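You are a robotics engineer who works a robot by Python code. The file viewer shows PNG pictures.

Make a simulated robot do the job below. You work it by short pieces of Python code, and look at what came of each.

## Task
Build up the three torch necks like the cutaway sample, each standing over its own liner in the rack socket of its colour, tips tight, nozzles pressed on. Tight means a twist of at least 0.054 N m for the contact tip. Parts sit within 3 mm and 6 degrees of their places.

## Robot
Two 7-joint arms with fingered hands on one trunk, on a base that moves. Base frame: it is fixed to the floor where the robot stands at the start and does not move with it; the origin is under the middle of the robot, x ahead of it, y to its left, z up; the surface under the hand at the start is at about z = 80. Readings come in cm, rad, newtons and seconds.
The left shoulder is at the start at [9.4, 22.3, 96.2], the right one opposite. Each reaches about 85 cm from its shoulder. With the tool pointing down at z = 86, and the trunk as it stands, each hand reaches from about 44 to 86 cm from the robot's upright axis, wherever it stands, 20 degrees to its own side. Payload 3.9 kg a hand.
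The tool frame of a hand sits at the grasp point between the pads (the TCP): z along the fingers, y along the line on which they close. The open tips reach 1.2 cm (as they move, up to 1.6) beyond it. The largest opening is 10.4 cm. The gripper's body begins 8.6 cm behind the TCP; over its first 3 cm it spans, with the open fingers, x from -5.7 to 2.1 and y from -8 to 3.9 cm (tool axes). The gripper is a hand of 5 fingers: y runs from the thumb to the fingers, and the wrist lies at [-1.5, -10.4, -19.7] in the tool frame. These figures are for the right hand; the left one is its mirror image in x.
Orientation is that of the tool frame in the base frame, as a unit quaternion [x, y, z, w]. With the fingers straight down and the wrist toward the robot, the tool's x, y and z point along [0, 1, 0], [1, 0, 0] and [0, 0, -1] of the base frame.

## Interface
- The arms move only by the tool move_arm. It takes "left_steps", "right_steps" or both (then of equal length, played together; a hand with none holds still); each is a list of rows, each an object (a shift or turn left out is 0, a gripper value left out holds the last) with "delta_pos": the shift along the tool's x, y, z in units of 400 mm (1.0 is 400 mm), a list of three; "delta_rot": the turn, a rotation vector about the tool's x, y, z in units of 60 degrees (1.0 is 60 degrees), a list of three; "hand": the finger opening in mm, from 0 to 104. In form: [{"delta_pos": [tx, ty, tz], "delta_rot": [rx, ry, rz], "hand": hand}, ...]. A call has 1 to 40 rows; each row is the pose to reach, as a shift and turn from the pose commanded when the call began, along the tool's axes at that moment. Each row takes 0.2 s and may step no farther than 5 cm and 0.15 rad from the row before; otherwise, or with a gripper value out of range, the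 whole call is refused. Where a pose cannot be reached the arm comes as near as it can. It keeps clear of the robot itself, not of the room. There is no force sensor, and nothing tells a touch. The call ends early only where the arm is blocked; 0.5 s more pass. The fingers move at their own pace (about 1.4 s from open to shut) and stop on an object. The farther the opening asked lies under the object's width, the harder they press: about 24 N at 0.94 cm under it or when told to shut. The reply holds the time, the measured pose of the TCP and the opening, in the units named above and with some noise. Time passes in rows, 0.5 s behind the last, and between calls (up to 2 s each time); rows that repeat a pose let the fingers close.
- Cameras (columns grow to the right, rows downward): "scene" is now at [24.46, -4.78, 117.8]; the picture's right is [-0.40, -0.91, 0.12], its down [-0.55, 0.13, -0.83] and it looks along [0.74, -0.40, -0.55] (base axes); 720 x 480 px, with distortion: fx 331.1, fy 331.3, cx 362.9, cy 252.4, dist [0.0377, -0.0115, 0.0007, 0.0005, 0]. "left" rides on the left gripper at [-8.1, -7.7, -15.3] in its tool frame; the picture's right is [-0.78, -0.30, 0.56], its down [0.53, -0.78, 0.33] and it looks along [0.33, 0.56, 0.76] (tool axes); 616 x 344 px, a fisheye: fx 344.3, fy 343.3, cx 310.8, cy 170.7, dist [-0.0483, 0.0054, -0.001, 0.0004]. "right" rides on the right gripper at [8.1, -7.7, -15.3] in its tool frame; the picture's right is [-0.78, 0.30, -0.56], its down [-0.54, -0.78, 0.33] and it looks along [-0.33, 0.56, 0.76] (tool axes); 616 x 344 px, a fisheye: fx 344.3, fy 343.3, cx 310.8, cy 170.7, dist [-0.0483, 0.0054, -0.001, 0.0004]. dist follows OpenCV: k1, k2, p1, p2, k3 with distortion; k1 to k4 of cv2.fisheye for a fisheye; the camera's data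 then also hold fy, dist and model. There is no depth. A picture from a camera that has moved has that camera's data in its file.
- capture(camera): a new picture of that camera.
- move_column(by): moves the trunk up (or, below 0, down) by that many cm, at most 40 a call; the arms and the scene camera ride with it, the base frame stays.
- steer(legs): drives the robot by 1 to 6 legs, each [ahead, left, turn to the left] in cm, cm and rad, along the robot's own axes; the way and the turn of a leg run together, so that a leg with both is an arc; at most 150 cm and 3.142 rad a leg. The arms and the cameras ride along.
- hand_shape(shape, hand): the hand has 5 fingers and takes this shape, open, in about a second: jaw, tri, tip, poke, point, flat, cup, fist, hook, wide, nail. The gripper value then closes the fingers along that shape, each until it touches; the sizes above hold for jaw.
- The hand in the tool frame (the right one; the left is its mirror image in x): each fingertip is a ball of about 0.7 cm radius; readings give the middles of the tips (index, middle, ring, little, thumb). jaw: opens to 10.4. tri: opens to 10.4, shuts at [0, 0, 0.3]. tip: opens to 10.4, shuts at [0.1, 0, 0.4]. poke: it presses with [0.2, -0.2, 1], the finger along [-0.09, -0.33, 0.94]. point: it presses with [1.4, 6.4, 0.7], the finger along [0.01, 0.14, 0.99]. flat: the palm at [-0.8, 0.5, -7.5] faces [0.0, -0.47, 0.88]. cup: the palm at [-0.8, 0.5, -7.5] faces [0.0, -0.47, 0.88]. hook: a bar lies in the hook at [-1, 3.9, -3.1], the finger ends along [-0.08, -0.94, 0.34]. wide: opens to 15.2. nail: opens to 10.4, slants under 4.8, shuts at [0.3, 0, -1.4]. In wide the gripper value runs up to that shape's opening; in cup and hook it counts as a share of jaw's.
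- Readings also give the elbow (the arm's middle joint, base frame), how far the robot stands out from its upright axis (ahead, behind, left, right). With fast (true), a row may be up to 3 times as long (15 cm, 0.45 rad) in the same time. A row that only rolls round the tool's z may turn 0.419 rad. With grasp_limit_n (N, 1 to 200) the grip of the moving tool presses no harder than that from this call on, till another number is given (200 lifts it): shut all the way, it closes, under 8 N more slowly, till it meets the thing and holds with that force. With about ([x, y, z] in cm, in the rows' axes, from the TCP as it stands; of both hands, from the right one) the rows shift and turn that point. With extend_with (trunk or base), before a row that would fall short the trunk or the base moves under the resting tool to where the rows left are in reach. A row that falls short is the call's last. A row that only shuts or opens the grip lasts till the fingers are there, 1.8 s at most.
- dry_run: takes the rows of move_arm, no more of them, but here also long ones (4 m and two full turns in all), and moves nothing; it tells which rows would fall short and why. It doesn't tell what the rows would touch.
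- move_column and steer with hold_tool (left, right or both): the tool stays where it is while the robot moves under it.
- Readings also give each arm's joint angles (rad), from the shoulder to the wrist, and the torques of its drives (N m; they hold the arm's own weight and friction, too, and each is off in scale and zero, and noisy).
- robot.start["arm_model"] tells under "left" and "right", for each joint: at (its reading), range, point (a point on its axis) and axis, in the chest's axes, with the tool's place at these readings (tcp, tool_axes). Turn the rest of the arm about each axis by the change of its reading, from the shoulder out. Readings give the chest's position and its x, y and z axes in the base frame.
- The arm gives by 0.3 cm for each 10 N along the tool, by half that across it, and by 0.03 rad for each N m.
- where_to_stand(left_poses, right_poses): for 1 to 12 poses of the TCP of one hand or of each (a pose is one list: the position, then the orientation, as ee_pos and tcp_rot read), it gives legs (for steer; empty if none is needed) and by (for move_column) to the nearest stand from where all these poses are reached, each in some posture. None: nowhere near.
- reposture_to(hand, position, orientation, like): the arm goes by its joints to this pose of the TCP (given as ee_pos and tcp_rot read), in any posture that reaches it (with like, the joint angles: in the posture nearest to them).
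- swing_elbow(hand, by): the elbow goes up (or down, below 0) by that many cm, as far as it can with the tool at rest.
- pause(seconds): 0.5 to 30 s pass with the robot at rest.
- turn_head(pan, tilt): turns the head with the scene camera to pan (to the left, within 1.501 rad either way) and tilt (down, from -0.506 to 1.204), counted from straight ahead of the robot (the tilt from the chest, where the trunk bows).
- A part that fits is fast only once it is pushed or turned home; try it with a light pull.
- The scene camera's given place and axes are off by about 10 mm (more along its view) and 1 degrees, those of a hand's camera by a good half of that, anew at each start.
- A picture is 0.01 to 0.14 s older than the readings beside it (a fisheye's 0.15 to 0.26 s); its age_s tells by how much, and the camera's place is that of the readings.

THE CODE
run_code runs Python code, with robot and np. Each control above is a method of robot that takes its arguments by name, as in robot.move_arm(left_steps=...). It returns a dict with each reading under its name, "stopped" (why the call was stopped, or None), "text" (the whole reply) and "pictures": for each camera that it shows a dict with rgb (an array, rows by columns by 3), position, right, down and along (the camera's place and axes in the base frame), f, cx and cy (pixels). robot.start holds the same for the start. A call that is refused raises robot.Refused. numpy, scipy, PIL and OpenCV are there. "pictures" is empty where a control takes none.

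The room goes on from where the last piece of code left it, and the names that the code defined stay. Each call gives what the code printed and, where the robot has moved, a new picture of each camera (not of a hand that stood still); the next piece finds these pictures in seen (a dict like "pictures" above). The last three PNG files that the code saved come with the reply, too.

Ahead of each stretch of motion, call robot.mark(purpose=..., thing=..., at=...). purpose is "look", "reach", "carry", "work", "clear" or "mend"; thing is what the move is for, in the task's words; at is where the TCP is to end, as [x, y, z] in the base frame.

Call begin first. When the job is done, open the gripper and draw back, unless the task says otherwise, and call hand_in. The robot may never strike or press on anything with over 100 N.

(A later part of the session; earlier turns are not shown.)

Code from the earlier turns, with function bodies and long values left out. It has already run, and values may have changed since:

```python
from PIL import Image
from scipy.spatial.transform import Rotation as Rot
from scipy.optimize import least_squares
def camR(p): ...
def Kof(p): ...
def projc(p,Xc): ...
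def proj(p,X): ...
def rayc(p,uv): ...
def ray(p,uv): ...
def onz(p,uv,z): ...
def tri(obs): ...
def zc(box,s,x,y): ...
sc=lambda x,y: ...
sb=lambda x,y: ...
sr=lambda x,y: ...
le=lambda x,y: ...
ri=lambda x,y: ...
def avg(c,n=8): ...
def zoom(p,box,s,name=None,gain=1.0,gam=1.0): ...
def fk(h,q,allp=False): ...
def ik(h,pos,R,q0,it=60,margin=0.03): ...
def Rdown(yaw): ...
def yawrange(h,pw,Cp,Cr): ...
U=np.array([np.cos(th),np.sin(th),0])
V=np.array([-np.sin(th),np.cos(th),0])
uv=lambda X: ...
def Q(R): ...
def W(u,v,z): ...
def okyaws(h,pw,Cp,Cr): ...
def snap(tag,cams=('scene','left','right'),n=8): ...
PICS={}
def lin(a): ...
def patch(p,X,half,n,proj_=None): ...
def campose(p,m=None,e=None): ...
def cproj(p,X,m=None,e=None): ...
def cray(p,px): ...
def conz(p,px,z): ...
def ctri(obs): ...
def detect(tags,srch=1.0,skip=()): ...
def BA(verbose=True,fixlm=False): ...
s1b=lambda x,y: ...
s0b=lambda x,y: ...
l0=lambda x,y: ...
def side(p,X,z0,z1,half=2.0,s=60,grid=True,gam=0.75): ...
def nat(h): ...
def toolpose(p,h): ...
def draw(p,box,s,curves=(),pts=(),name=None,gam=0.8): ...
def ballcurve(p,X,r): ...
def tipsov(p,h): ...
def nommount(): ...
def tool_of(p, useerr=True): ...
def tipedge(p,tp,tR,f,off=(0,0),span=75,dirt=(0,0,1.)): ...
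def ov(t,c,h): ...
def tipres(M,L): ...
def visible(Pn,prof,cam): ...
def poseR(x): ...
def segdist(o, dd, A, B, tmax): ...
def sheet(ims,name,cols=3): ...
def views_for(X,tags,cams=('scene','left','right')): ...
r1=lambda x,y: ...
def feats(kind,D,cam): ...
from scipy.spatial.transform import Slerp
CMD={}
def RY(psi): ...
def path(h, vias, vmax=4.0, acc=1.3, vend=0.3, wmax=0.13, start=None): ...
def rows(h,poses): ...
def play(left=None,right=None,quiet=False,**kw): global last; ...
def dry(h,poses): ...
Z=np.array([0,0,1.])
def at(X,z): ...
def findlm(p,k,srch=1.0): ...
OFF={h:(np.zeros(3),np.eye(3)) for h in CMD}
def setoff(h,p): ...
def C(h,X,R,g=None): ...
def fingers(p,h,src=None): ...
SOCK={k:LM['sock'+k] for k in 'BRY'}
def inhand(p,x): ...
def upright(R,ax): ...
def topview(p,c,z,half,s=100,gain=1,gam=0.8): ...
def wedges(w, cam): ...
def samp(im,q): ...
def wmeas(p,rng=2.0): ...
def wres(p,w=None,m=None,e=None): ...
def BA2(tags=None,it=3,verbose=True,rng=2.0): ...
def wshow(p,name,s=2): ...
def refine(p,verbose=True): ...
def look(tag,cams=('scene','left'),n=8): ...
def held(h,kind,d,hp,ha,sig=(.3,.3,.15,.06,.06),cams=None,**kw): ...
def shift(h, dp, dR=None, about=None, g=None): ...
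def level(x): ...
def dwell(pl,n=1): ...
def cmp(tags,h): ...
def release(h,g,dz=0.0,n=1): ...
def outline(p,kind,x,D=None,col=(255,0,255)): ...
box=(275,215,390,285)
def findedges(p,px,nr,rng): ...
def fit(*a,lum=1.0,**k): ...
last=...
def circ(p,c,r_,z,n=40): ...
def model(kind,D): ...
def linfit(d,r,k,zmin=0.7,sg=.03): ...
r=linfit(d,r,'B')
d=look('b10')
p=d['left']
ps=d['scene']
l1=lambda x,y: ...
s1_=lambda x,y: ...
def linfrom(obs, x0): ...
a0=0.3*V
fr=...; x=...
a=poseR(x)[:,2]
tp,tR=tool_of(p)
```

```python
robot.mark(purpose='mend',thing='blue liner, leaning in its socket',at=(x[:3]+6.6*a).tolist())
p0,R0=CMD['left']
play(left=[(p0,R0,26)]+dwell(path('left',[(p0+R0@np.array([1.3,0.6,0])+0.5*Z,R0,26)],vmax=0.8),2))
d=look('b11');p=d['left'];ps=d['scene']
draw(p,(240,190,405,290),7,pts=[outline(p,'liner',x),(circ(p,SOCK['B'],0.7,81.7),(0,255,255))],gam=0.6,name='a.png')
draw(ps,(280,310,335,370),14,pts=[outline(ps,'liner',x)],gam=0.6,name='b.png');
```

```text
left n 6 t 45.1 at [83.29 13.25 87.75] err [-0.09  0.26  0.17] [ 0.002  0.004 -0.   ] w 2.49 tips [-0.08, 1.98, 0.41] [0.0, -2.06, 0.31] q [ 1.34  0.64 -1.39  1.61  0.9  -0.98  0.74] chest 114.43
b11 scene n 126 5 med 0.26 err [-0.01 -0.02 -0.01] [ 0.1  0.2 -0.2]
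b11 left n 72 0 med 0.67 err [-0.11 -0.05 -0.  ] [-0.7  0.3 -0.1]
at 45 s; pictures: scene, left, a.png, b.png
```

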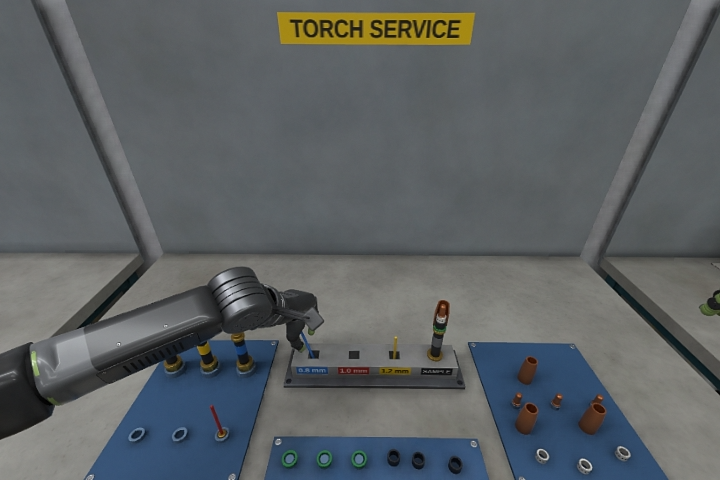

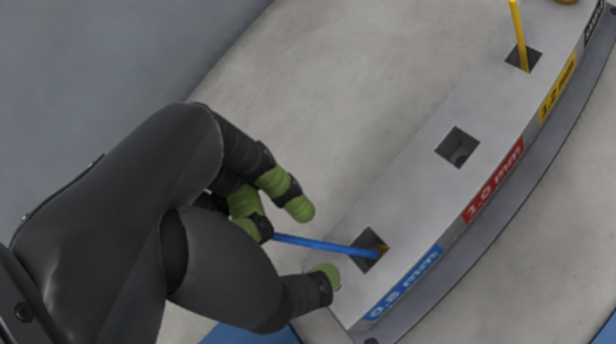

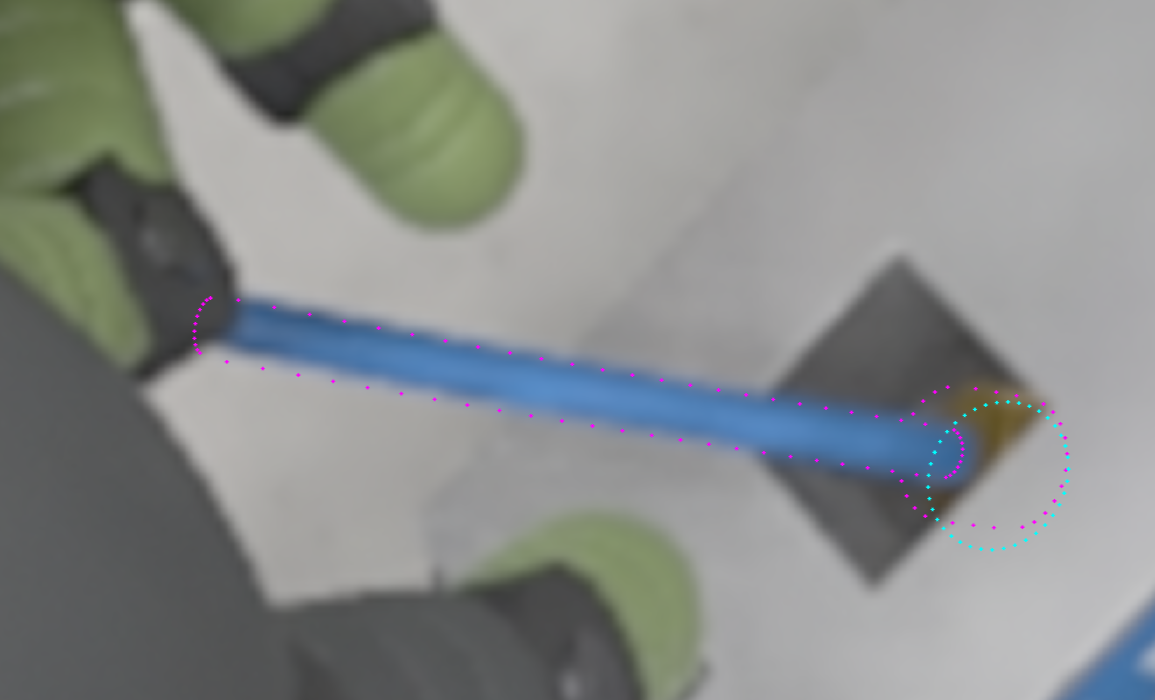

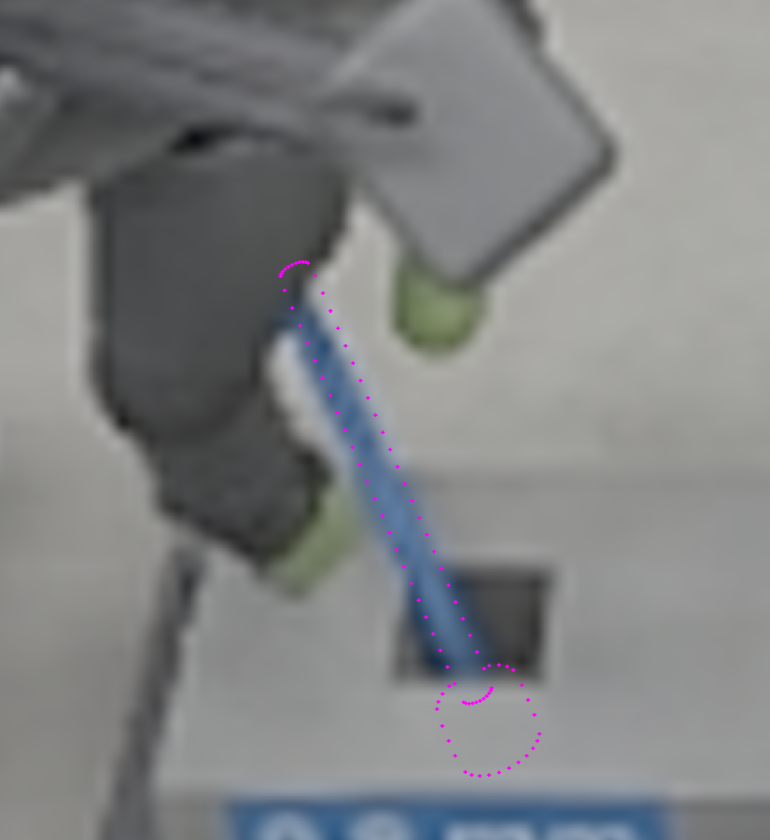

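```python
x1=x.copy();a1=np.array([0.28*U+0.37*V])[0];x1[3:]=[-a1[1],a1[0]]
def f(x):
    A=x[:3];a=poseR(x)[:,2];o=[]
    for p_,px,off,zz in OB:
        t,dd=cray(p_,px)
        if zz is None: n=np.cross(dd,a);n/=np.linalg.norm(n);o.append((A-t)@n/0.02)
        else: o+=list((cproj(p_,A+zz*a)[0]-px)/0.7)
    return np.r_[o,(x-x1)/[1,1,.3,.5,.5]]
def centreline(p,A,B,n=10,w=7):
    out=[];A=np.array(A);B=np.array(B);t=(B-A)/np.linalg.norm(B-A);nr=np.array([-t[1],t[0]]);s=np.arange(-w,w+.01,.1)
    for c in np.linspace(A,B,n):
        v=samp(p['rgb'].astype(np.float32),c+s[:,None]*nr);g=np.clip(v[:,2]-v[:,0]-0.3*(v[:,2]-v[:,0]).max(),0,None);out.append(c+nr*(g@s)/g.sum())
    return out
l2=lambda x,y:np.array(zc((240,190),7,x,y))
OB=[(p,q,0,None) for q in centreline(p,l2(270,328),l2(740,420))]+[(ps,q,0,None) for q in centreline(ps,s1_(320,360),s1_(415,560),w=3)]+[(PICS['b10']['left'],q,0,None) for q in centreline(PICS['b10']['left'],l1(775,378),l1(850,386),3,w=8)]+[(p,l2(940,450),0,0.97)]
s=least_squares(f,x1);x=s.x;a=poseR(x)[:,2];print(s.fun.round(1),np.sqrt(np.diag(np.linalg.inv(s.jac.T@s.jac))));print(uv(a));tp,tR=tool_of(p)
for s in(0,1,(84.1-x[2])/a[2],5,6,7,8.36): print(s,uv(x[:3]+s*a),tR.T@(x[:3]+s*a-tp))
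draw(p,(240,190,405,290),7,pts=[outline(p,'liner',x),(circ(p,SOCK['B'],0.7,81.7),(0,255,255))],gam=0.6,name='a.png');print(last['left_fingertips'])
```

```text
[-0.7  0.6  0.3 -0.  -0.3  0.3 -0.3 -0.3 -0.3  0.4  0.4  0.3 -0.   0.   0.3 -0.1 -0.5 -0.5 -0.  -0.3  0.7  0.5 -0.1  0.1  0.6 -0.3  0.   1.1  0.   0.3] [0.114 0.018 0.173 0.005 0.04 ]
[0.38  0.396 0.836]
0 [82.092 11.697 81.805] [-1.653 -1.044  5.961]
1 [82.472 12.093 82.641] [-1.175 -0.755  5.132]
2.744888310754364 [83.134 12.783 84.1  ] [-0.34  -0.25   3.685]
5 [83.991 13.676 85.985] [0.739 0.403 1.815]
6 [84.371 14.072 86.822] [1.217 0.692 0.986]
7 [84.75  14.468 87.658] [1.695 0.982 0.157]
8.36 [85.267 15.006 88.795] [ 2.346  1.376 -0.97 ]
[[-0.08, 1.98, 0.41], [0.94, -0.4, -4.69], [2.42, -0.69, -5.58], [3.61, -0.81, -6.2], [0.0, -2.06, 0.31]]
at 45 s; pictures: a.png
```

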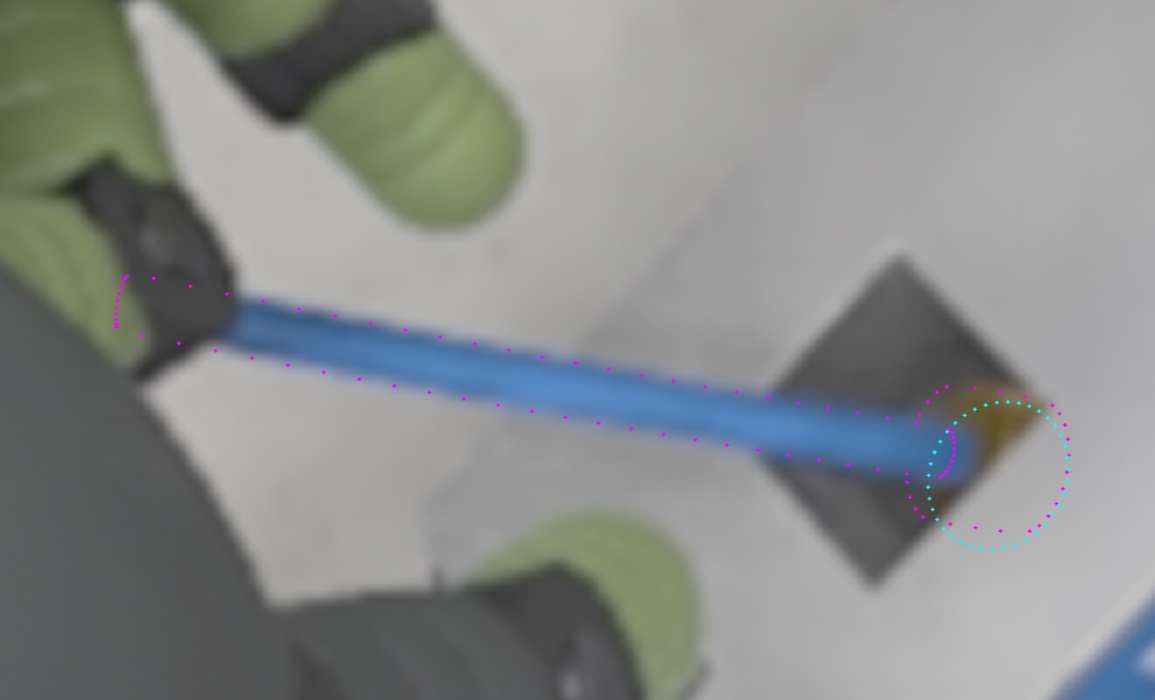

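```python
OB[-1]=(p,l2(960,452),0,0.97)
def f2(x):
    A=x[:3];a=poseR(x)[:,2];c=SOCK['B']+1.01*(U+V);o=[]
    for e in(U,V): n=np.cross(e,a);n/=np.linalg.norm(n);o.append((abs((A-c)@n)-0.23)/0.02)
    return np.r_[f(x),o,(x[2]-81.5)/0.12]
s=least_squares(f2,x);x=s.x;a=poseR(x)[:,2];print(s.fun.round(1),np.sqrt(np.diag(np.linalg.inv(s.jac.T@s.jac))));print(uv(a))
for s in(0,1,(84.1-x[2])/a[2],5,6,7,8.36): print(s,uv(x[:3]+s*a),tR.T@(x[:3]+s*a-tp))
draw(p,(240,190,405,290),7,pts=[outline(p,'liner',x),(circ(p,SOCK['B'],0.7,81.7),(0,255,255))],gam=0.6,name='a.png')
for psi in(-45,-30,-20):
  for fr_ in(0.5,1):
    Rg=Rot.from_rotvec(fr_*np.r_[x[3:],0]).as_matrix()@RY(psi);tg=x[:3]+6.6*a-Rg@np.array([0,0,0.4])
    print(psi,fr_,uv(tg),'palm corners',[uv(tg+Rg@np.array(c)).round(1).tolist() for c in([5.8,4,-4],[5.8,4,-8.6],[5.8,-8,-11.6],[5.8,-3,-8.6])],'rod in hand',Rg.T@a)
```

```text
[-0.9  0.4  0.1 -0.2 -0.5  0.2 -0.4 -0.5 -0.5  0.3  0.6  0.5  0.2  0.2  0.6  0.1 -0.2 -0.3  0.2  0.   0.6  0.4 -0.2  0.5  0.9 -0.4 -0.   0.6  0.   0.3 -0.5
 -0.3  1.4] [0.059 0.016 0.072 0.003 0.024]
[0.379 0.396 0.836]
0 [81.975 11.595 81.668] [-1.784 -1.13   6.095]
1 [82.354 11.991 82.505] [-1.306 -0.842  5.265]
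2.907372464189466 [83.077 12.747 84.1  ] [-0.394 -0.291  3.683]
5 [83.87  13.576 85.85 ] [0.607 0.312 1.947]
6 [84.249 13.972 86.687] [1.085 0.601 1.118]
7 [84.627 14.368 87.523] [1.564 0.889 0.289]
8.36 [85.143 14.907 88.66 ] [ 2.214  1.282 -0.84 ]
-45 0.5 [84.555 14.292 87.572] palm corners [[92.1, 16.2, 89.8], [93.0, 17.2, 94.2], [85.1, 26.3, 97.0], [88.1, 22.1, 94.1]] rod in hand [ 0.286 -0.006 -0.958]
-45 1 [84.627 14.368 87.523] palm corners [[92.4, 16.6, 87.7], [94.2, 18.4, 91.6], [86.8, 28.0, 93.9], [89.2, 23.3, 91.5]] rod in hand [-0. -0. -1.]
-30 0.5 [84.555 14.292 87.572] palm corners [[91.5, 17.9, 89.5], [92.4, 18.9, 93.9], [82.7, 25.6, 97.6], [86.4, 22.4, 94.4]] rod in hand [ 0.278  0.068 -0.958]
-30 1 [84.627 14.368 87.523] palm corners [[91.8, 18.2, 87.3], [93.5, 20.0, 91.1], [84.6, 27.5, 95.2], [87.6, 23.7, 92.0]] rod in hand [ 0. -0. -1.]
-20 0.5 [84.555 14.292 87.572] palm corners [[90.9, 19.0, 89.4], [91.8, 19.9, 93.8], [81.3, 24.8, 98.1], [85.3, 22.4, 94.6]] rod in hand [ 0.262  0.115 -0.958]
-20 1 [84.627 14.368 87.523] palm corners [[91.1, 19.2, 87.1], [92.8, 21.0, 90.9], [83.3, 26.9, 96.1], [86.6, 23.8, 92.5]] rod in hand [ 0.  0. -1.]
at 45 s; pictures: a.png
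```

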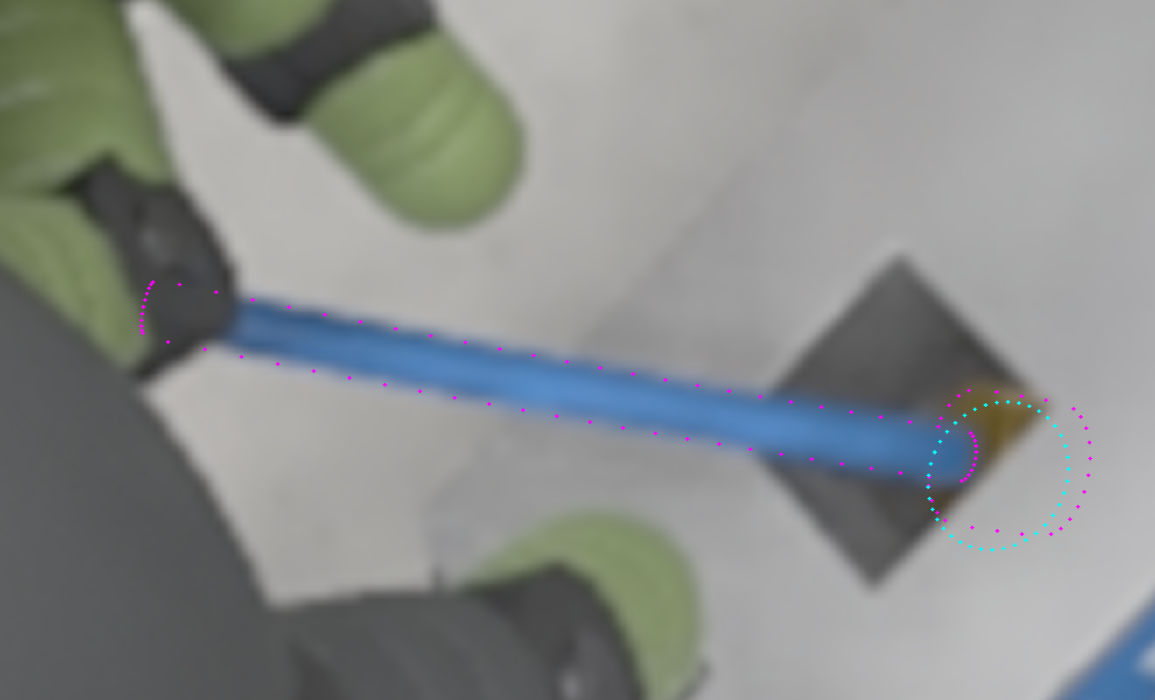

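```python
xl=x.copy();al=poseR(xl)[:,2]
OFF['left']=(W(-0.09,0.18,0.17),Rot.from_rotvec(W(0,-0.001,0)).as_matrix())
Rg=Rot.from_rotvec(0.5*np.r_[xl[3:],0]).as_matrix()@RY(-45);tg=xl[:3]+6.5*al-Rg@np.array([-0.03,0.05,0.4])
pl=path('left',[C('left',tg,Rg,22)],vmax=2.0,wmax=0.1);dry('left',pl)
play(left=dwell(pl,3))
d=look('b12');p=d['left'];ps=d['scene'];tp,tR=tool_of(p)
print(tR.T@(xl[:3]+6.5*al-tp))
draw(p,(240,190,405,290),7,ov('b12','left','left')[0],pts=[outline(p,'liner',xl),(circ(p,SOCK['B'],0.7,81.7),(0,255,255))],gam=0.6,name='a.png');
```

```text
every row is in reach
left fingertips at the last pose, as now bent (base frame): [[83.7, -22.7, 87.1], [85.0, -19.6, 91.8], [86.6, -18.6, 92.2], [87.7, -18.1, 92.4], [82.2, -18.8, 87.2]]
left n 10 t 47.2 at [84.32 14.36 87.55] err [-0.27  0.23  0.24] [ 0.003  0.005 -0.   ] w 2.24 tips [-0.02, 1.75, 0.46] [-0.01, -1.85, 0.26] q [ 1.33  0.56 -1.25  1.12  1.73 -1.04 -0.29] chest 114.37
b12 scene n 134 5 med 0.28 err [-0.01 -0.03 -0.  ] [ 0.1  0.4 -0.2]
b12 left n 61 1 med 0.39 err [0.01 0.04 0.08] [-2.2  1.8 -2.9]
[0.095 0.162 0.43 ]
at 47 s; pictures: scene, left, a.png
```

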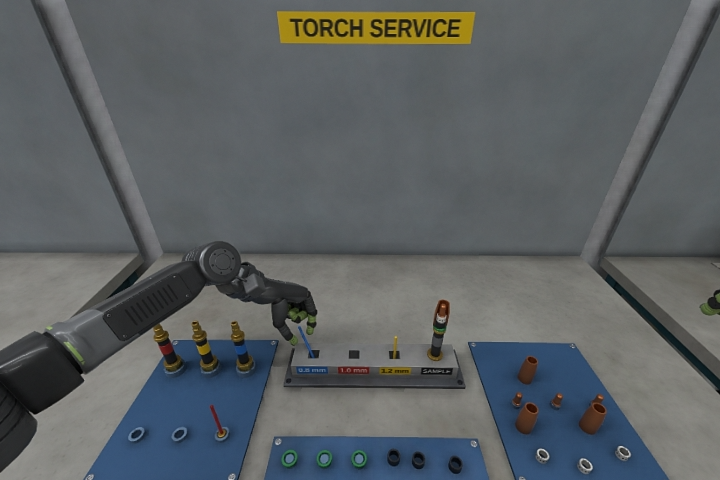

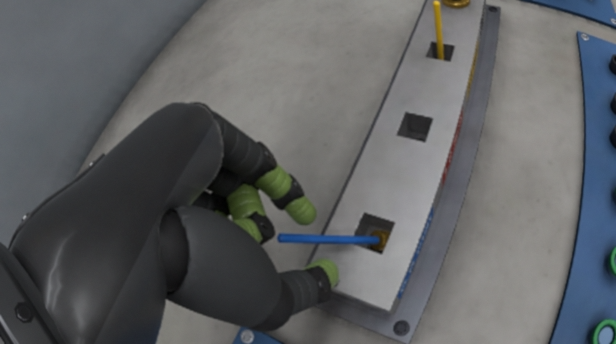

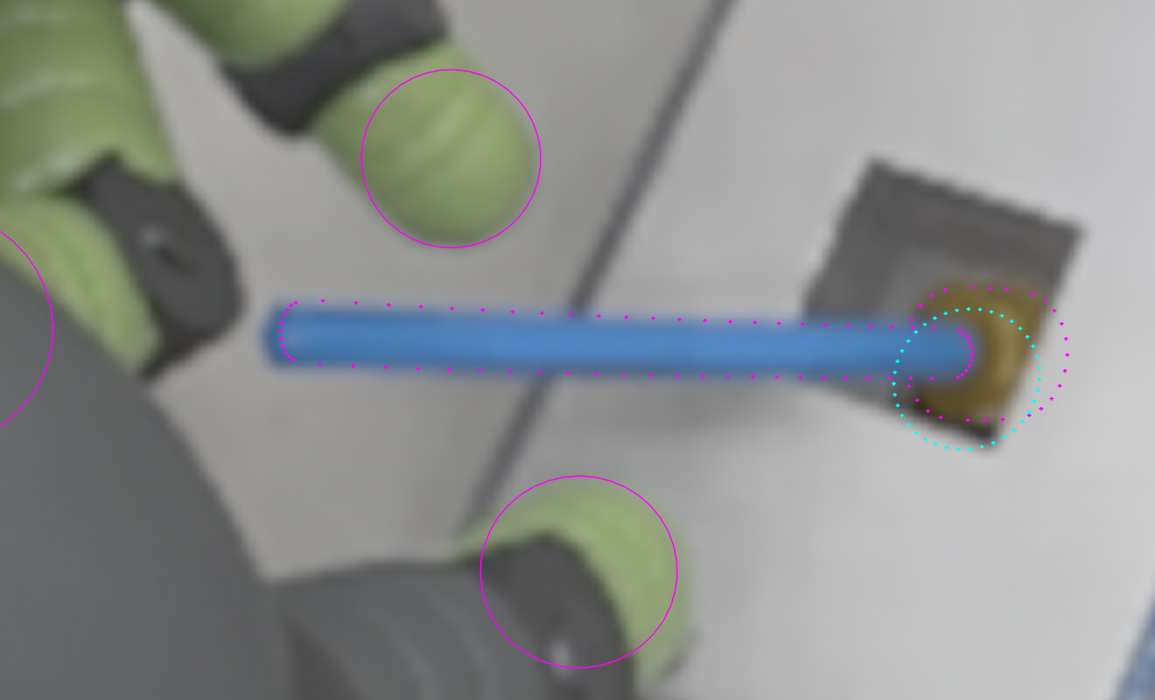

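```python
r=fit('liner',[p,ps,PICS['b11']['left']],xl,sig=(.1,.1,.1,.05,.05),zmin=1.3,zmax=7.6,lum=0.3,rngs=(2,1.5));xl=r['x'];al=poseR(xl)[:,2];print(uv(xl[:3]),uv(al),r['med'],r['sd'])
s=(0.4-(tR.T@(xl[:3]-tp))[2])/(tR.T@al)[2];e=tR.T@(xl[:3]+s*al-tp);print(s,e)
dp=tR@np.array([e[0]+0.03,e[1]-0.0,0]);print(uv(dp))
p_,R_,_=shift('left',dp)
play(left=[(p_,R_,12),(p_,R_,12)])
d=look('b13',('left',));tp,tR=tool_of(d['left']);s=(0.4-(tR.T@(xl[:3]-tp))[2])/(tR.T@al)[2];print(s,tR.T@(xl[:3]+s*al-tp))
draw(d['left'],(240,190,405,290),7,ov('b13','left','left')[0],pts=[outline(d['left'],'liner',xl)],gam=0.6,name='a.png');
```

```text
[81.897 11.548 81.73 ] [0.401 0.407 0.821] [0.18, 0.21, 0.11] [0.061 0.022 0.084 0.001 0.007]
6.55308646683063 [0.183 0.196 0.4  ]
[ 0.283  0.005 -0.061]
left n 2 t 48.1 at [84.61 14.57 87.39] err [-0.26  0.43  0.14] [ 0.003  0.005 -0.   ] w 1.47 tips [-0.13, 1.06, 0.29] [0.0, -1.25, 0.23] q [ 1.33  0.55 -1.25  1.1   1.73 -1.04 -0.3 ] chest 114.37
b13 left n 58 1 med 0.46 err [ 0.05 -0.02  0.03] [-2.   0.2 -1.3]
6.511293726441991 [-0.19  0.06  0.4 ]
at 48 s; pictures: scene, left, a.png
```

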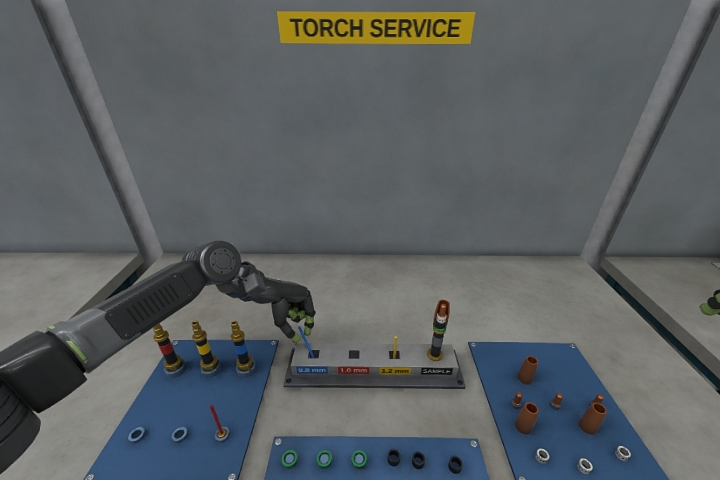

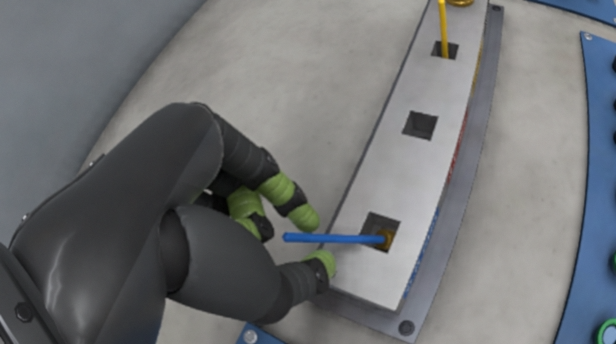

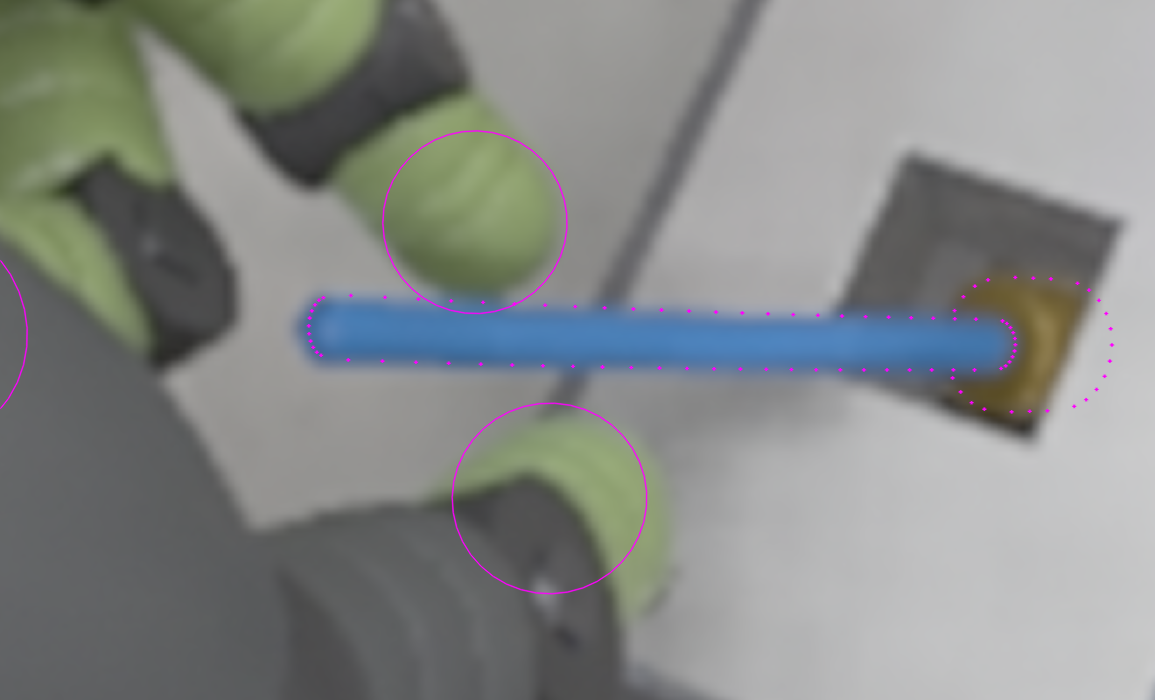

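```python
p_,R_,_=shift('left',tR@np.array([-0.11,0.03,0]))
play(left=[(p_,R_,None),(p_,R_,None),(p_,R_,0),(p_,R_,None)],grasp_limit_n=6)
d=look('b14');hp,ha=inhand(d['left'],xl);print(hp,ha,hp+ha*6.5)
r=held('left','liner',d,hp,ha,sig=(.1,.1,.1,.04,.04),zmin=0.8,zmax=7.9,lum=0.3,rngs=(3,2,1.5));print(r['hp']+r['ha']*6.5)
sheet(r['ims'],'a.png',2)
```

```text
left n 4 t 49.6 at [84.63 14.24 87.52] err [-0.19  0.2   0.24] [ 0.003  0.005 -0.   ] w 0.01 tips [-0.17, 0.87, 0.31] [0.02, -0.78, 0.33] q [ 1.33  0.55 -1.25  1.1   1.73 -1.04 -0.3 ] chest 114.37
b14 scene n 135 5 med 0.29 err [-0.   -0.02 -0.01] [-0.   0.3 -0.3]
b14 left n 61 1 med 0.57 err [ 0.08 -0.04 -0.04] [-1.4  0.4 -1.2]
[-2.084 -0.023  6.655] [ 0.31  -0.    -0.951] [-0.071 -0.025  0.475]
liner at [81.723 11.659 82.212] lean [0.445 0.418] in hand [-2.266 -0.223  6.206] [ 0.355  0.022 -0.935] n [51, 49] [0.35, 0.23] sd [0.019 0.016 0.046 0.003 0.018]
[ 0.043 -0.078  0.132]
at 50 s; pictures: scene, left, a.png
```

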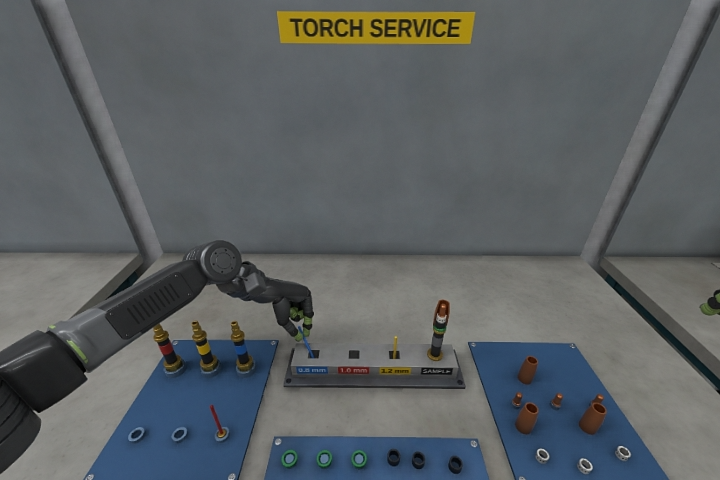

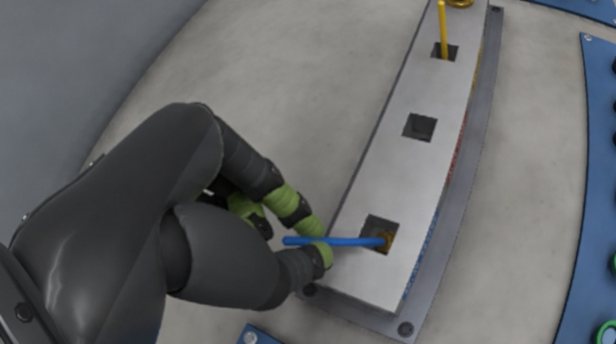

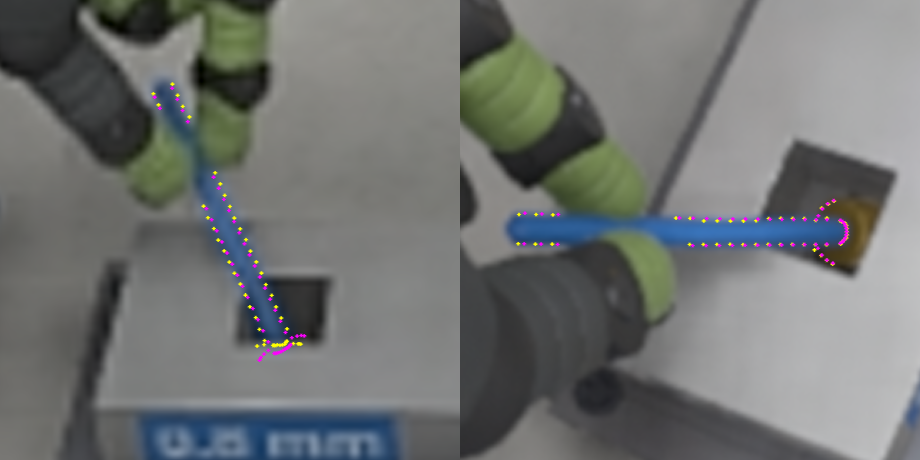

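```python
robot.mark(purpose='mend',thing='blue liner into the pocket of its socket',at=at(SOCK['B'],87.3).tolist())
tp,tR=setoff('left',d['left'])
Rt=upright(RY(-85),ha);sl=Slerp([0,1],Rot.from_matrix([tR,Rt]));vias=[]
for f_,g_ in((0.08,0.2),(0.25,0.5),(0.5,0.8),(0.75,1),(1,1)):
    R_=sl(f_).as_matrix();F=xl[:3]+g_*(at(SOCK['B'],83.0)-xl[:3]);a_=R_@ha
    print(f_,uv(F-SOCK['B']+(84.1-F[2])/a_[2]*a_).round(2));vias.append(C('left',F-R_@hp,R_))
pl=path('left',vias,vmax=2.5,wmax=0.1,acc=0.6);print(len(pl));dry('left',pl)
```

```text
off [-0.153  0.281  0.219] [-0.     0.003 -0.   ]
0.08 [ 0.63  0.57 -0.  ]
0.25 [ 0.45  0.34 -0.  ]
0.5 [ 0.27  0.16 -0.  ]
0.75 [ 0.15  0.09 -0.  ]
1 [ 0.  0. -0.]
14
every row is in reach
left fingertips at the last pose, as now bent (base frame): [[79.8, -22.9, 89.5], [79.5, -21.5, 95.1], [80.8, -21.7, 96.3], [81.7, -21.8, 97.3], [80.4, -21.4, 89.7]]
at 50 s; pictures: scene
```

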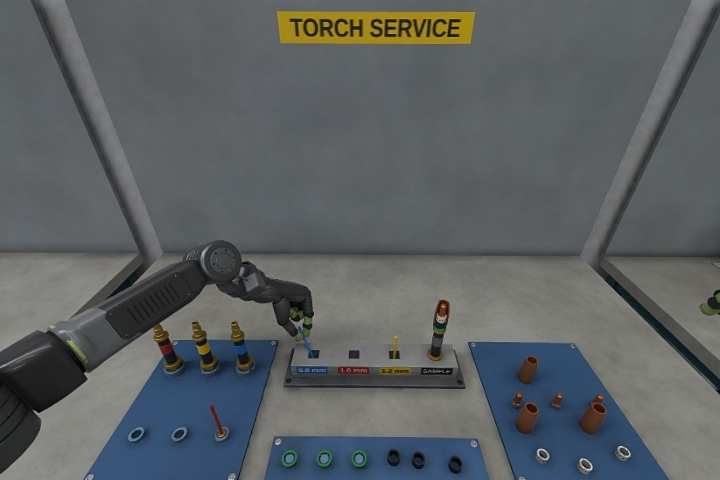

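```python
play(left=dwell(pl,3))
d=look('b15')
def linfit2(d,hp,ha,k,sg=.15,rngs=(5,3,2,1.5)):
    tp,tR=tool_of(d['left']);zf=(tp+tR@hp)[2]
    oc=fingers(d['left'],'left');a=tR@ha;x0=np.r_[tp+tR@hp,-a[1],a[0]]
    # the rack hides what lies low in the socket
    def hid(p):
        return oc+[(SOCK[k]-1.55*U+s_*1.5*V-0.0*Z,SOCK[k]-1.55*U-s_*1.5*V,0.5) for s_ in(1,)]+[(SOCK[k]-2.4*U+2*V,SOCK[k]-2.4*U-2*V,0.6)]+[(SOCK[k]+s_*1.55*V+1.5*U,SOCK[k]+s_*1.55*V-1.5*U,0.42) for s_ in(1,-1)]
    vs=[d['scene'],d['left']]
    r=fit('liner',vs,x0,sig=(.3,.3,sg,.06,.06),occ=[hid(p) if zf<84.1 else oc for p in vs],rngs=rngs,lum=0.5,zmax=8.2)
    r['hp'],r['ha']=inhand(d['left'],r['x']);f=np.array(d['left']['rd']['left_fingertips']);pin=r['hp']+r['ha']*(0.4-r['hp'][2])/r['ha'][2]
    print('foot',uv(r['x'][:3]),'off',uv(r['x'][:3]-SOCK[k])[:2],'lean',uv(poseR(r['x'])[:,2])[:2],'hand',r['hp'],r['ha'],'pinch',pin[:2],'fingers',(f[0]+f[4])[:2]/2,r['n'],r['med'],r['sd'])
    sheet(r['ims'],'a.png',2);return r
r=linfit2(d,hp,ha,'B')
```

```text
left n 17 t 53.1 at [82.25 11.99 89.86] err [-0.14  0.32  0.11] [-0.001  0.002 -0.006] w 0.01 tips [-0.09, 0.72, 0.37] [0.02, -0.78, 0.33] q [ 1.35  0.61 -1.28  1.45  1.57 -0.99 -0.87] chest 114.38
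b15 scene n 124 5 med 0.28 err [ 0.   -0.01 -0.01] [ 0.1  0.4 -0.3]
b15 left n 82 0 med 0.50 err [0.01 0.01 0.14] [ 2.4  0.9 -0.8]
foot [82.218 12.265 83.073] off [-0.097  0.283] lean [ 0.013 -0.046] hand [-2.111 -0.362  6.484] [ 0.319  0.048 -0.947] pinch [-0.062 -0.055] fingers [-0.035 -0.03 ] [57, 54] [0.11, 0.2] [0.019 0.019 0.027 0.005 0.005]
at 53 s; pictures: scene, left, a.png
```

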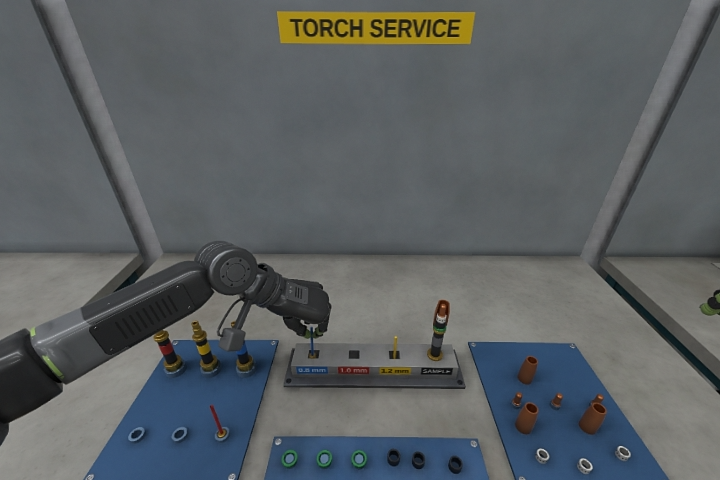

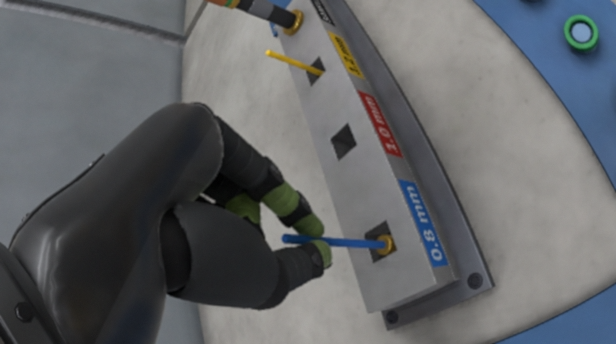

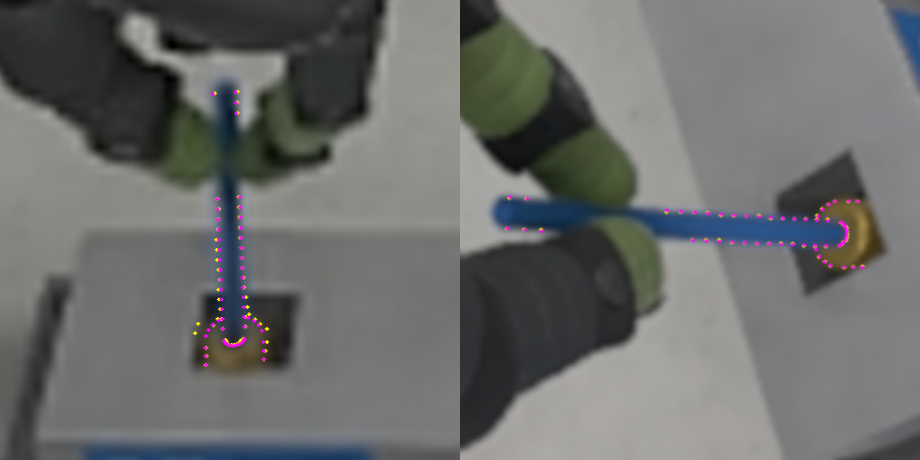

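```python
x=r['x'];v=shift('left',at(SOCK['B'],82.25)-x[:3],level(x),x[:3])
play(left=dwell(path('left',[(v[0]+0.4*Z,v[1],None),v],vmax=0.6,wmax=0.04),3))
d=look('b16');r=linfit2(d,r['hp'],r['ha'],'B',rngs=(3,2,1.5))
```

```text
left n 6 t 54.4 at [82.24 11.99 89.22] err [-0.17  0.29  0.27] [0.004 0.001 0.004] w 0.01 tips [-0.09, 0.72, 0.37] [0.02, -0.78, 0.33] q [ 1.31  0.63 -1.26  1.46  1.58 -0.94 -0.9 ] chest 114.38
b16 scene n 124 5 med 0.26 err [-0.01 -0.02 -0.  ] [ 0.1  0.4 -0.2]
b16 left n 87 0 med 0.50 err [0.11 0.02 0.08] [ 0.   1.1 -0.1]
foot [82.271 12.076 82.338] off [-0.044  0.094] lean [ 0.004 -0.008] hand [-2.121 -0.382  6.453] [ 0.323  0.051 -0.945] pinch [-0.055 -0.053] fingers [-0.035 -0.03 ] [47, 50] [0.19, 0.19] [0.022 0.024 0.031 0.006 0.005]
at 54 s; pictures: scene, left, a.png
```

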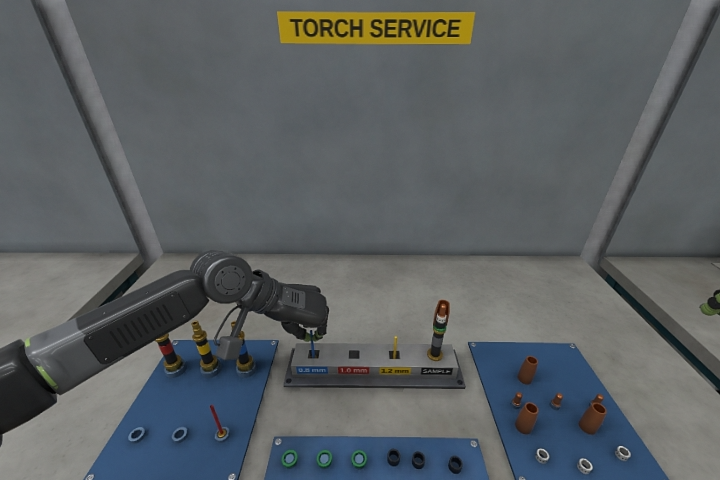

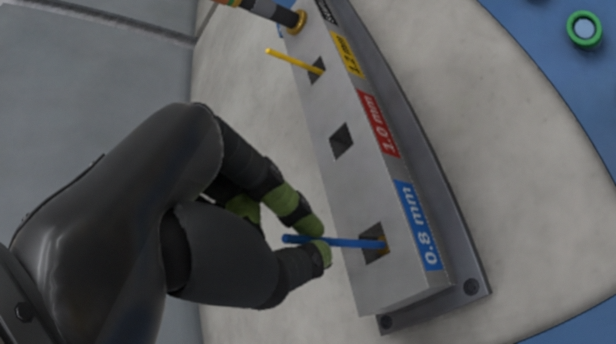

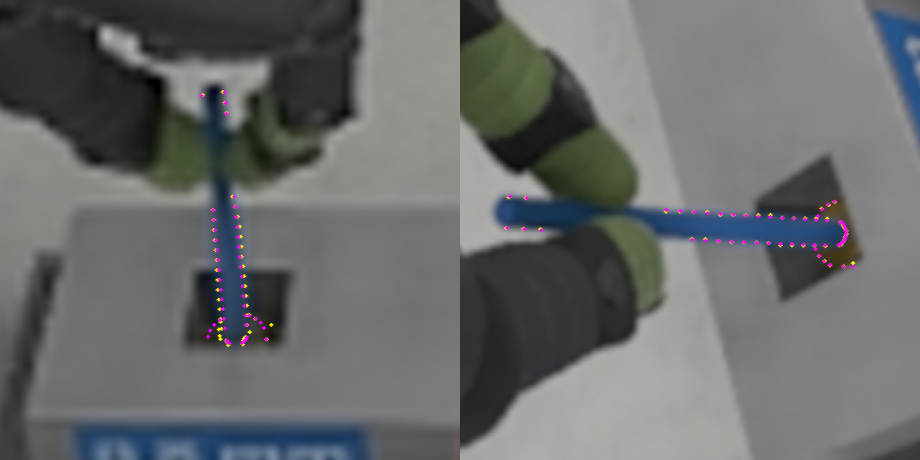

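```python
e=at(SOCK['B'],0)-at(r['x'],0);z=r['x'][2]
a_=shift('left',e+(82.0-z)*Z);b_=shift('left',e+(81.8-z)*Z);c_=shift('left',e+(81.42-z)*Z)
play(left=dwell([a_,b_,b_,c_],3))
d=look('b17');rp=r;r=linfit2(d,r['hp'],r['ha'],'B',sg=0.1,rngs=(2,1.5));tp,tR=tool_of(d['left']);print('foot by hand',uv(tp+tR@rp['hp']))
Image.fromarray(np.vstack([zoom(PICS[t]['left'],(275,205,400,275),7) for t in('b16','b17')])).save('b.png')
```

```text
left n 7 t 55.9 at [82.21 11.85 88.35] err [-0.24  0.25  0.31] [0.004 0.001 0.004] w 0.01 tips [-0.09, 0.72, 0.37] [0.02, -0.78, 0.33] q [ 1.3   0.63 -1.27  1.46  1.57 -0.93 -0.9 ] chest 114.38
b17 scene n 119 5 med 0.27 err [-0.01 -0.02 -0.01] [ 0.1  0.3 -0.3]
b17 left n 82 0 med 0.51 err [-0.01  0.01 -0.1 ] [ 0.7  0.5 -1.1]
foot [82.294 11.96  81.492] off [-0.021 -0.022] lean [-0.005 -0.004] hand [-2.108 -0.384  6.433] [ 0.316  0.048 -0.947] pinch [-0.095 -0.077] fingers [-0.035 -0.03 ] [29, 30] [0.3, 0.2] [0.03  0.033 0.063 0.007 0.006]
foot by hand [82.289 11.956 81.469]
at 56 s; pictures: scene, left, a.png, b.png
```

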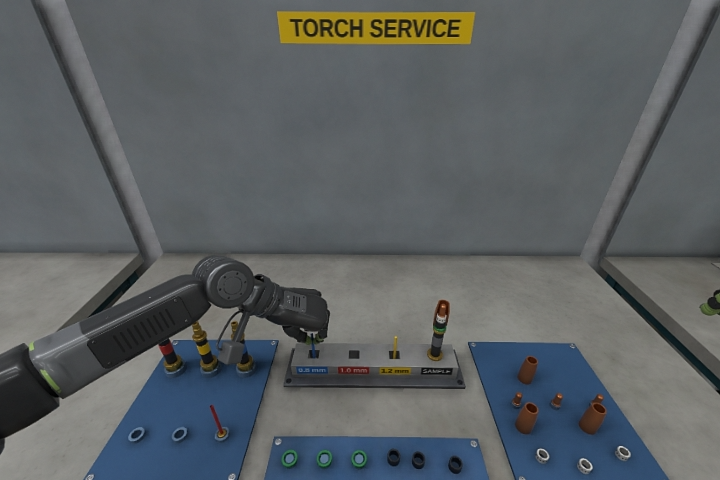

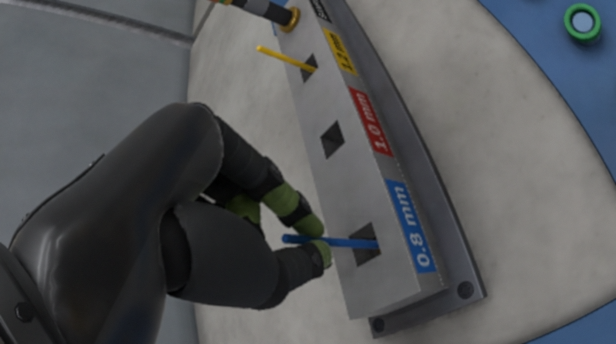

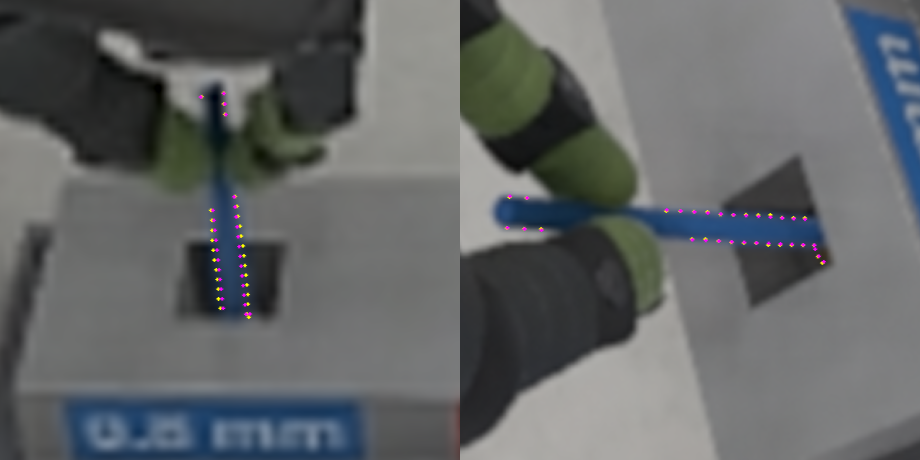

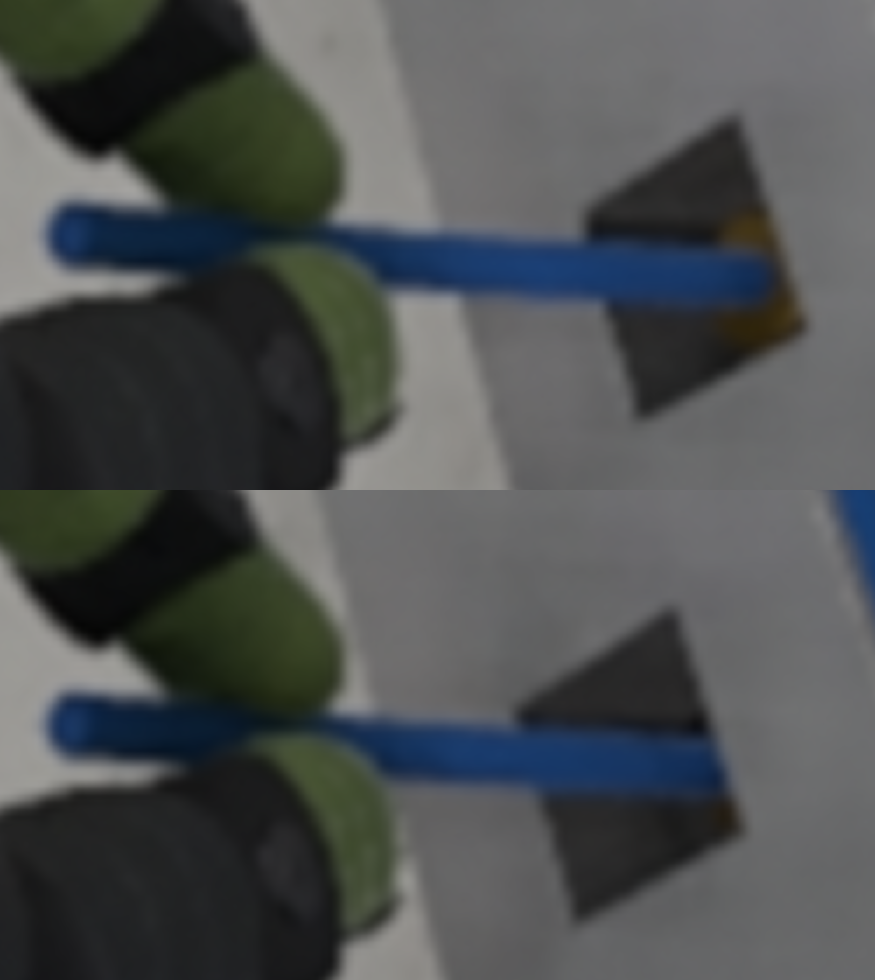

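```python
play(left=dwell(path('left',[shift('left',W(0.02,0.02,-0.68))],vmax=0.4),2))
d=look('b18',('left',));tp,tR=tool_of(d['left']);F=tp+tR@rp['hp'];print('foot by hand',uv(F))
dif=np.abs(d['left']['rgb'][228:250,280:300]-PICS['b17']['left']['rgb'][228:250,280:300]).mean();print(dif)
Image.fromarray(np.vstack([zoom(PICS[t]['left'],(275,205,400,275),7) for t in('b17','b18')])).save('b.png')
```

```text
left n 4 t 56.8 at [82.23 11.76 87.58] err [-0.24  0.14  0.22] [0.005 0.001 0.002] w 0.01 tips [-0.09, 0.72, 0.37] [0.02, -0.78, 0.33] q [ 1.29  0.63 -1.27  1.45  1.57 -0.92 -0.91] chest 114.38
b18 left n 82 0 med 0.51 err [0.   0.05 0.12] [ 1.8  1.1 -1.5]
foot by hand [82.288 11.948 80.759]
4.2317233
at 57 s; pictures: scene, left, b.png
```

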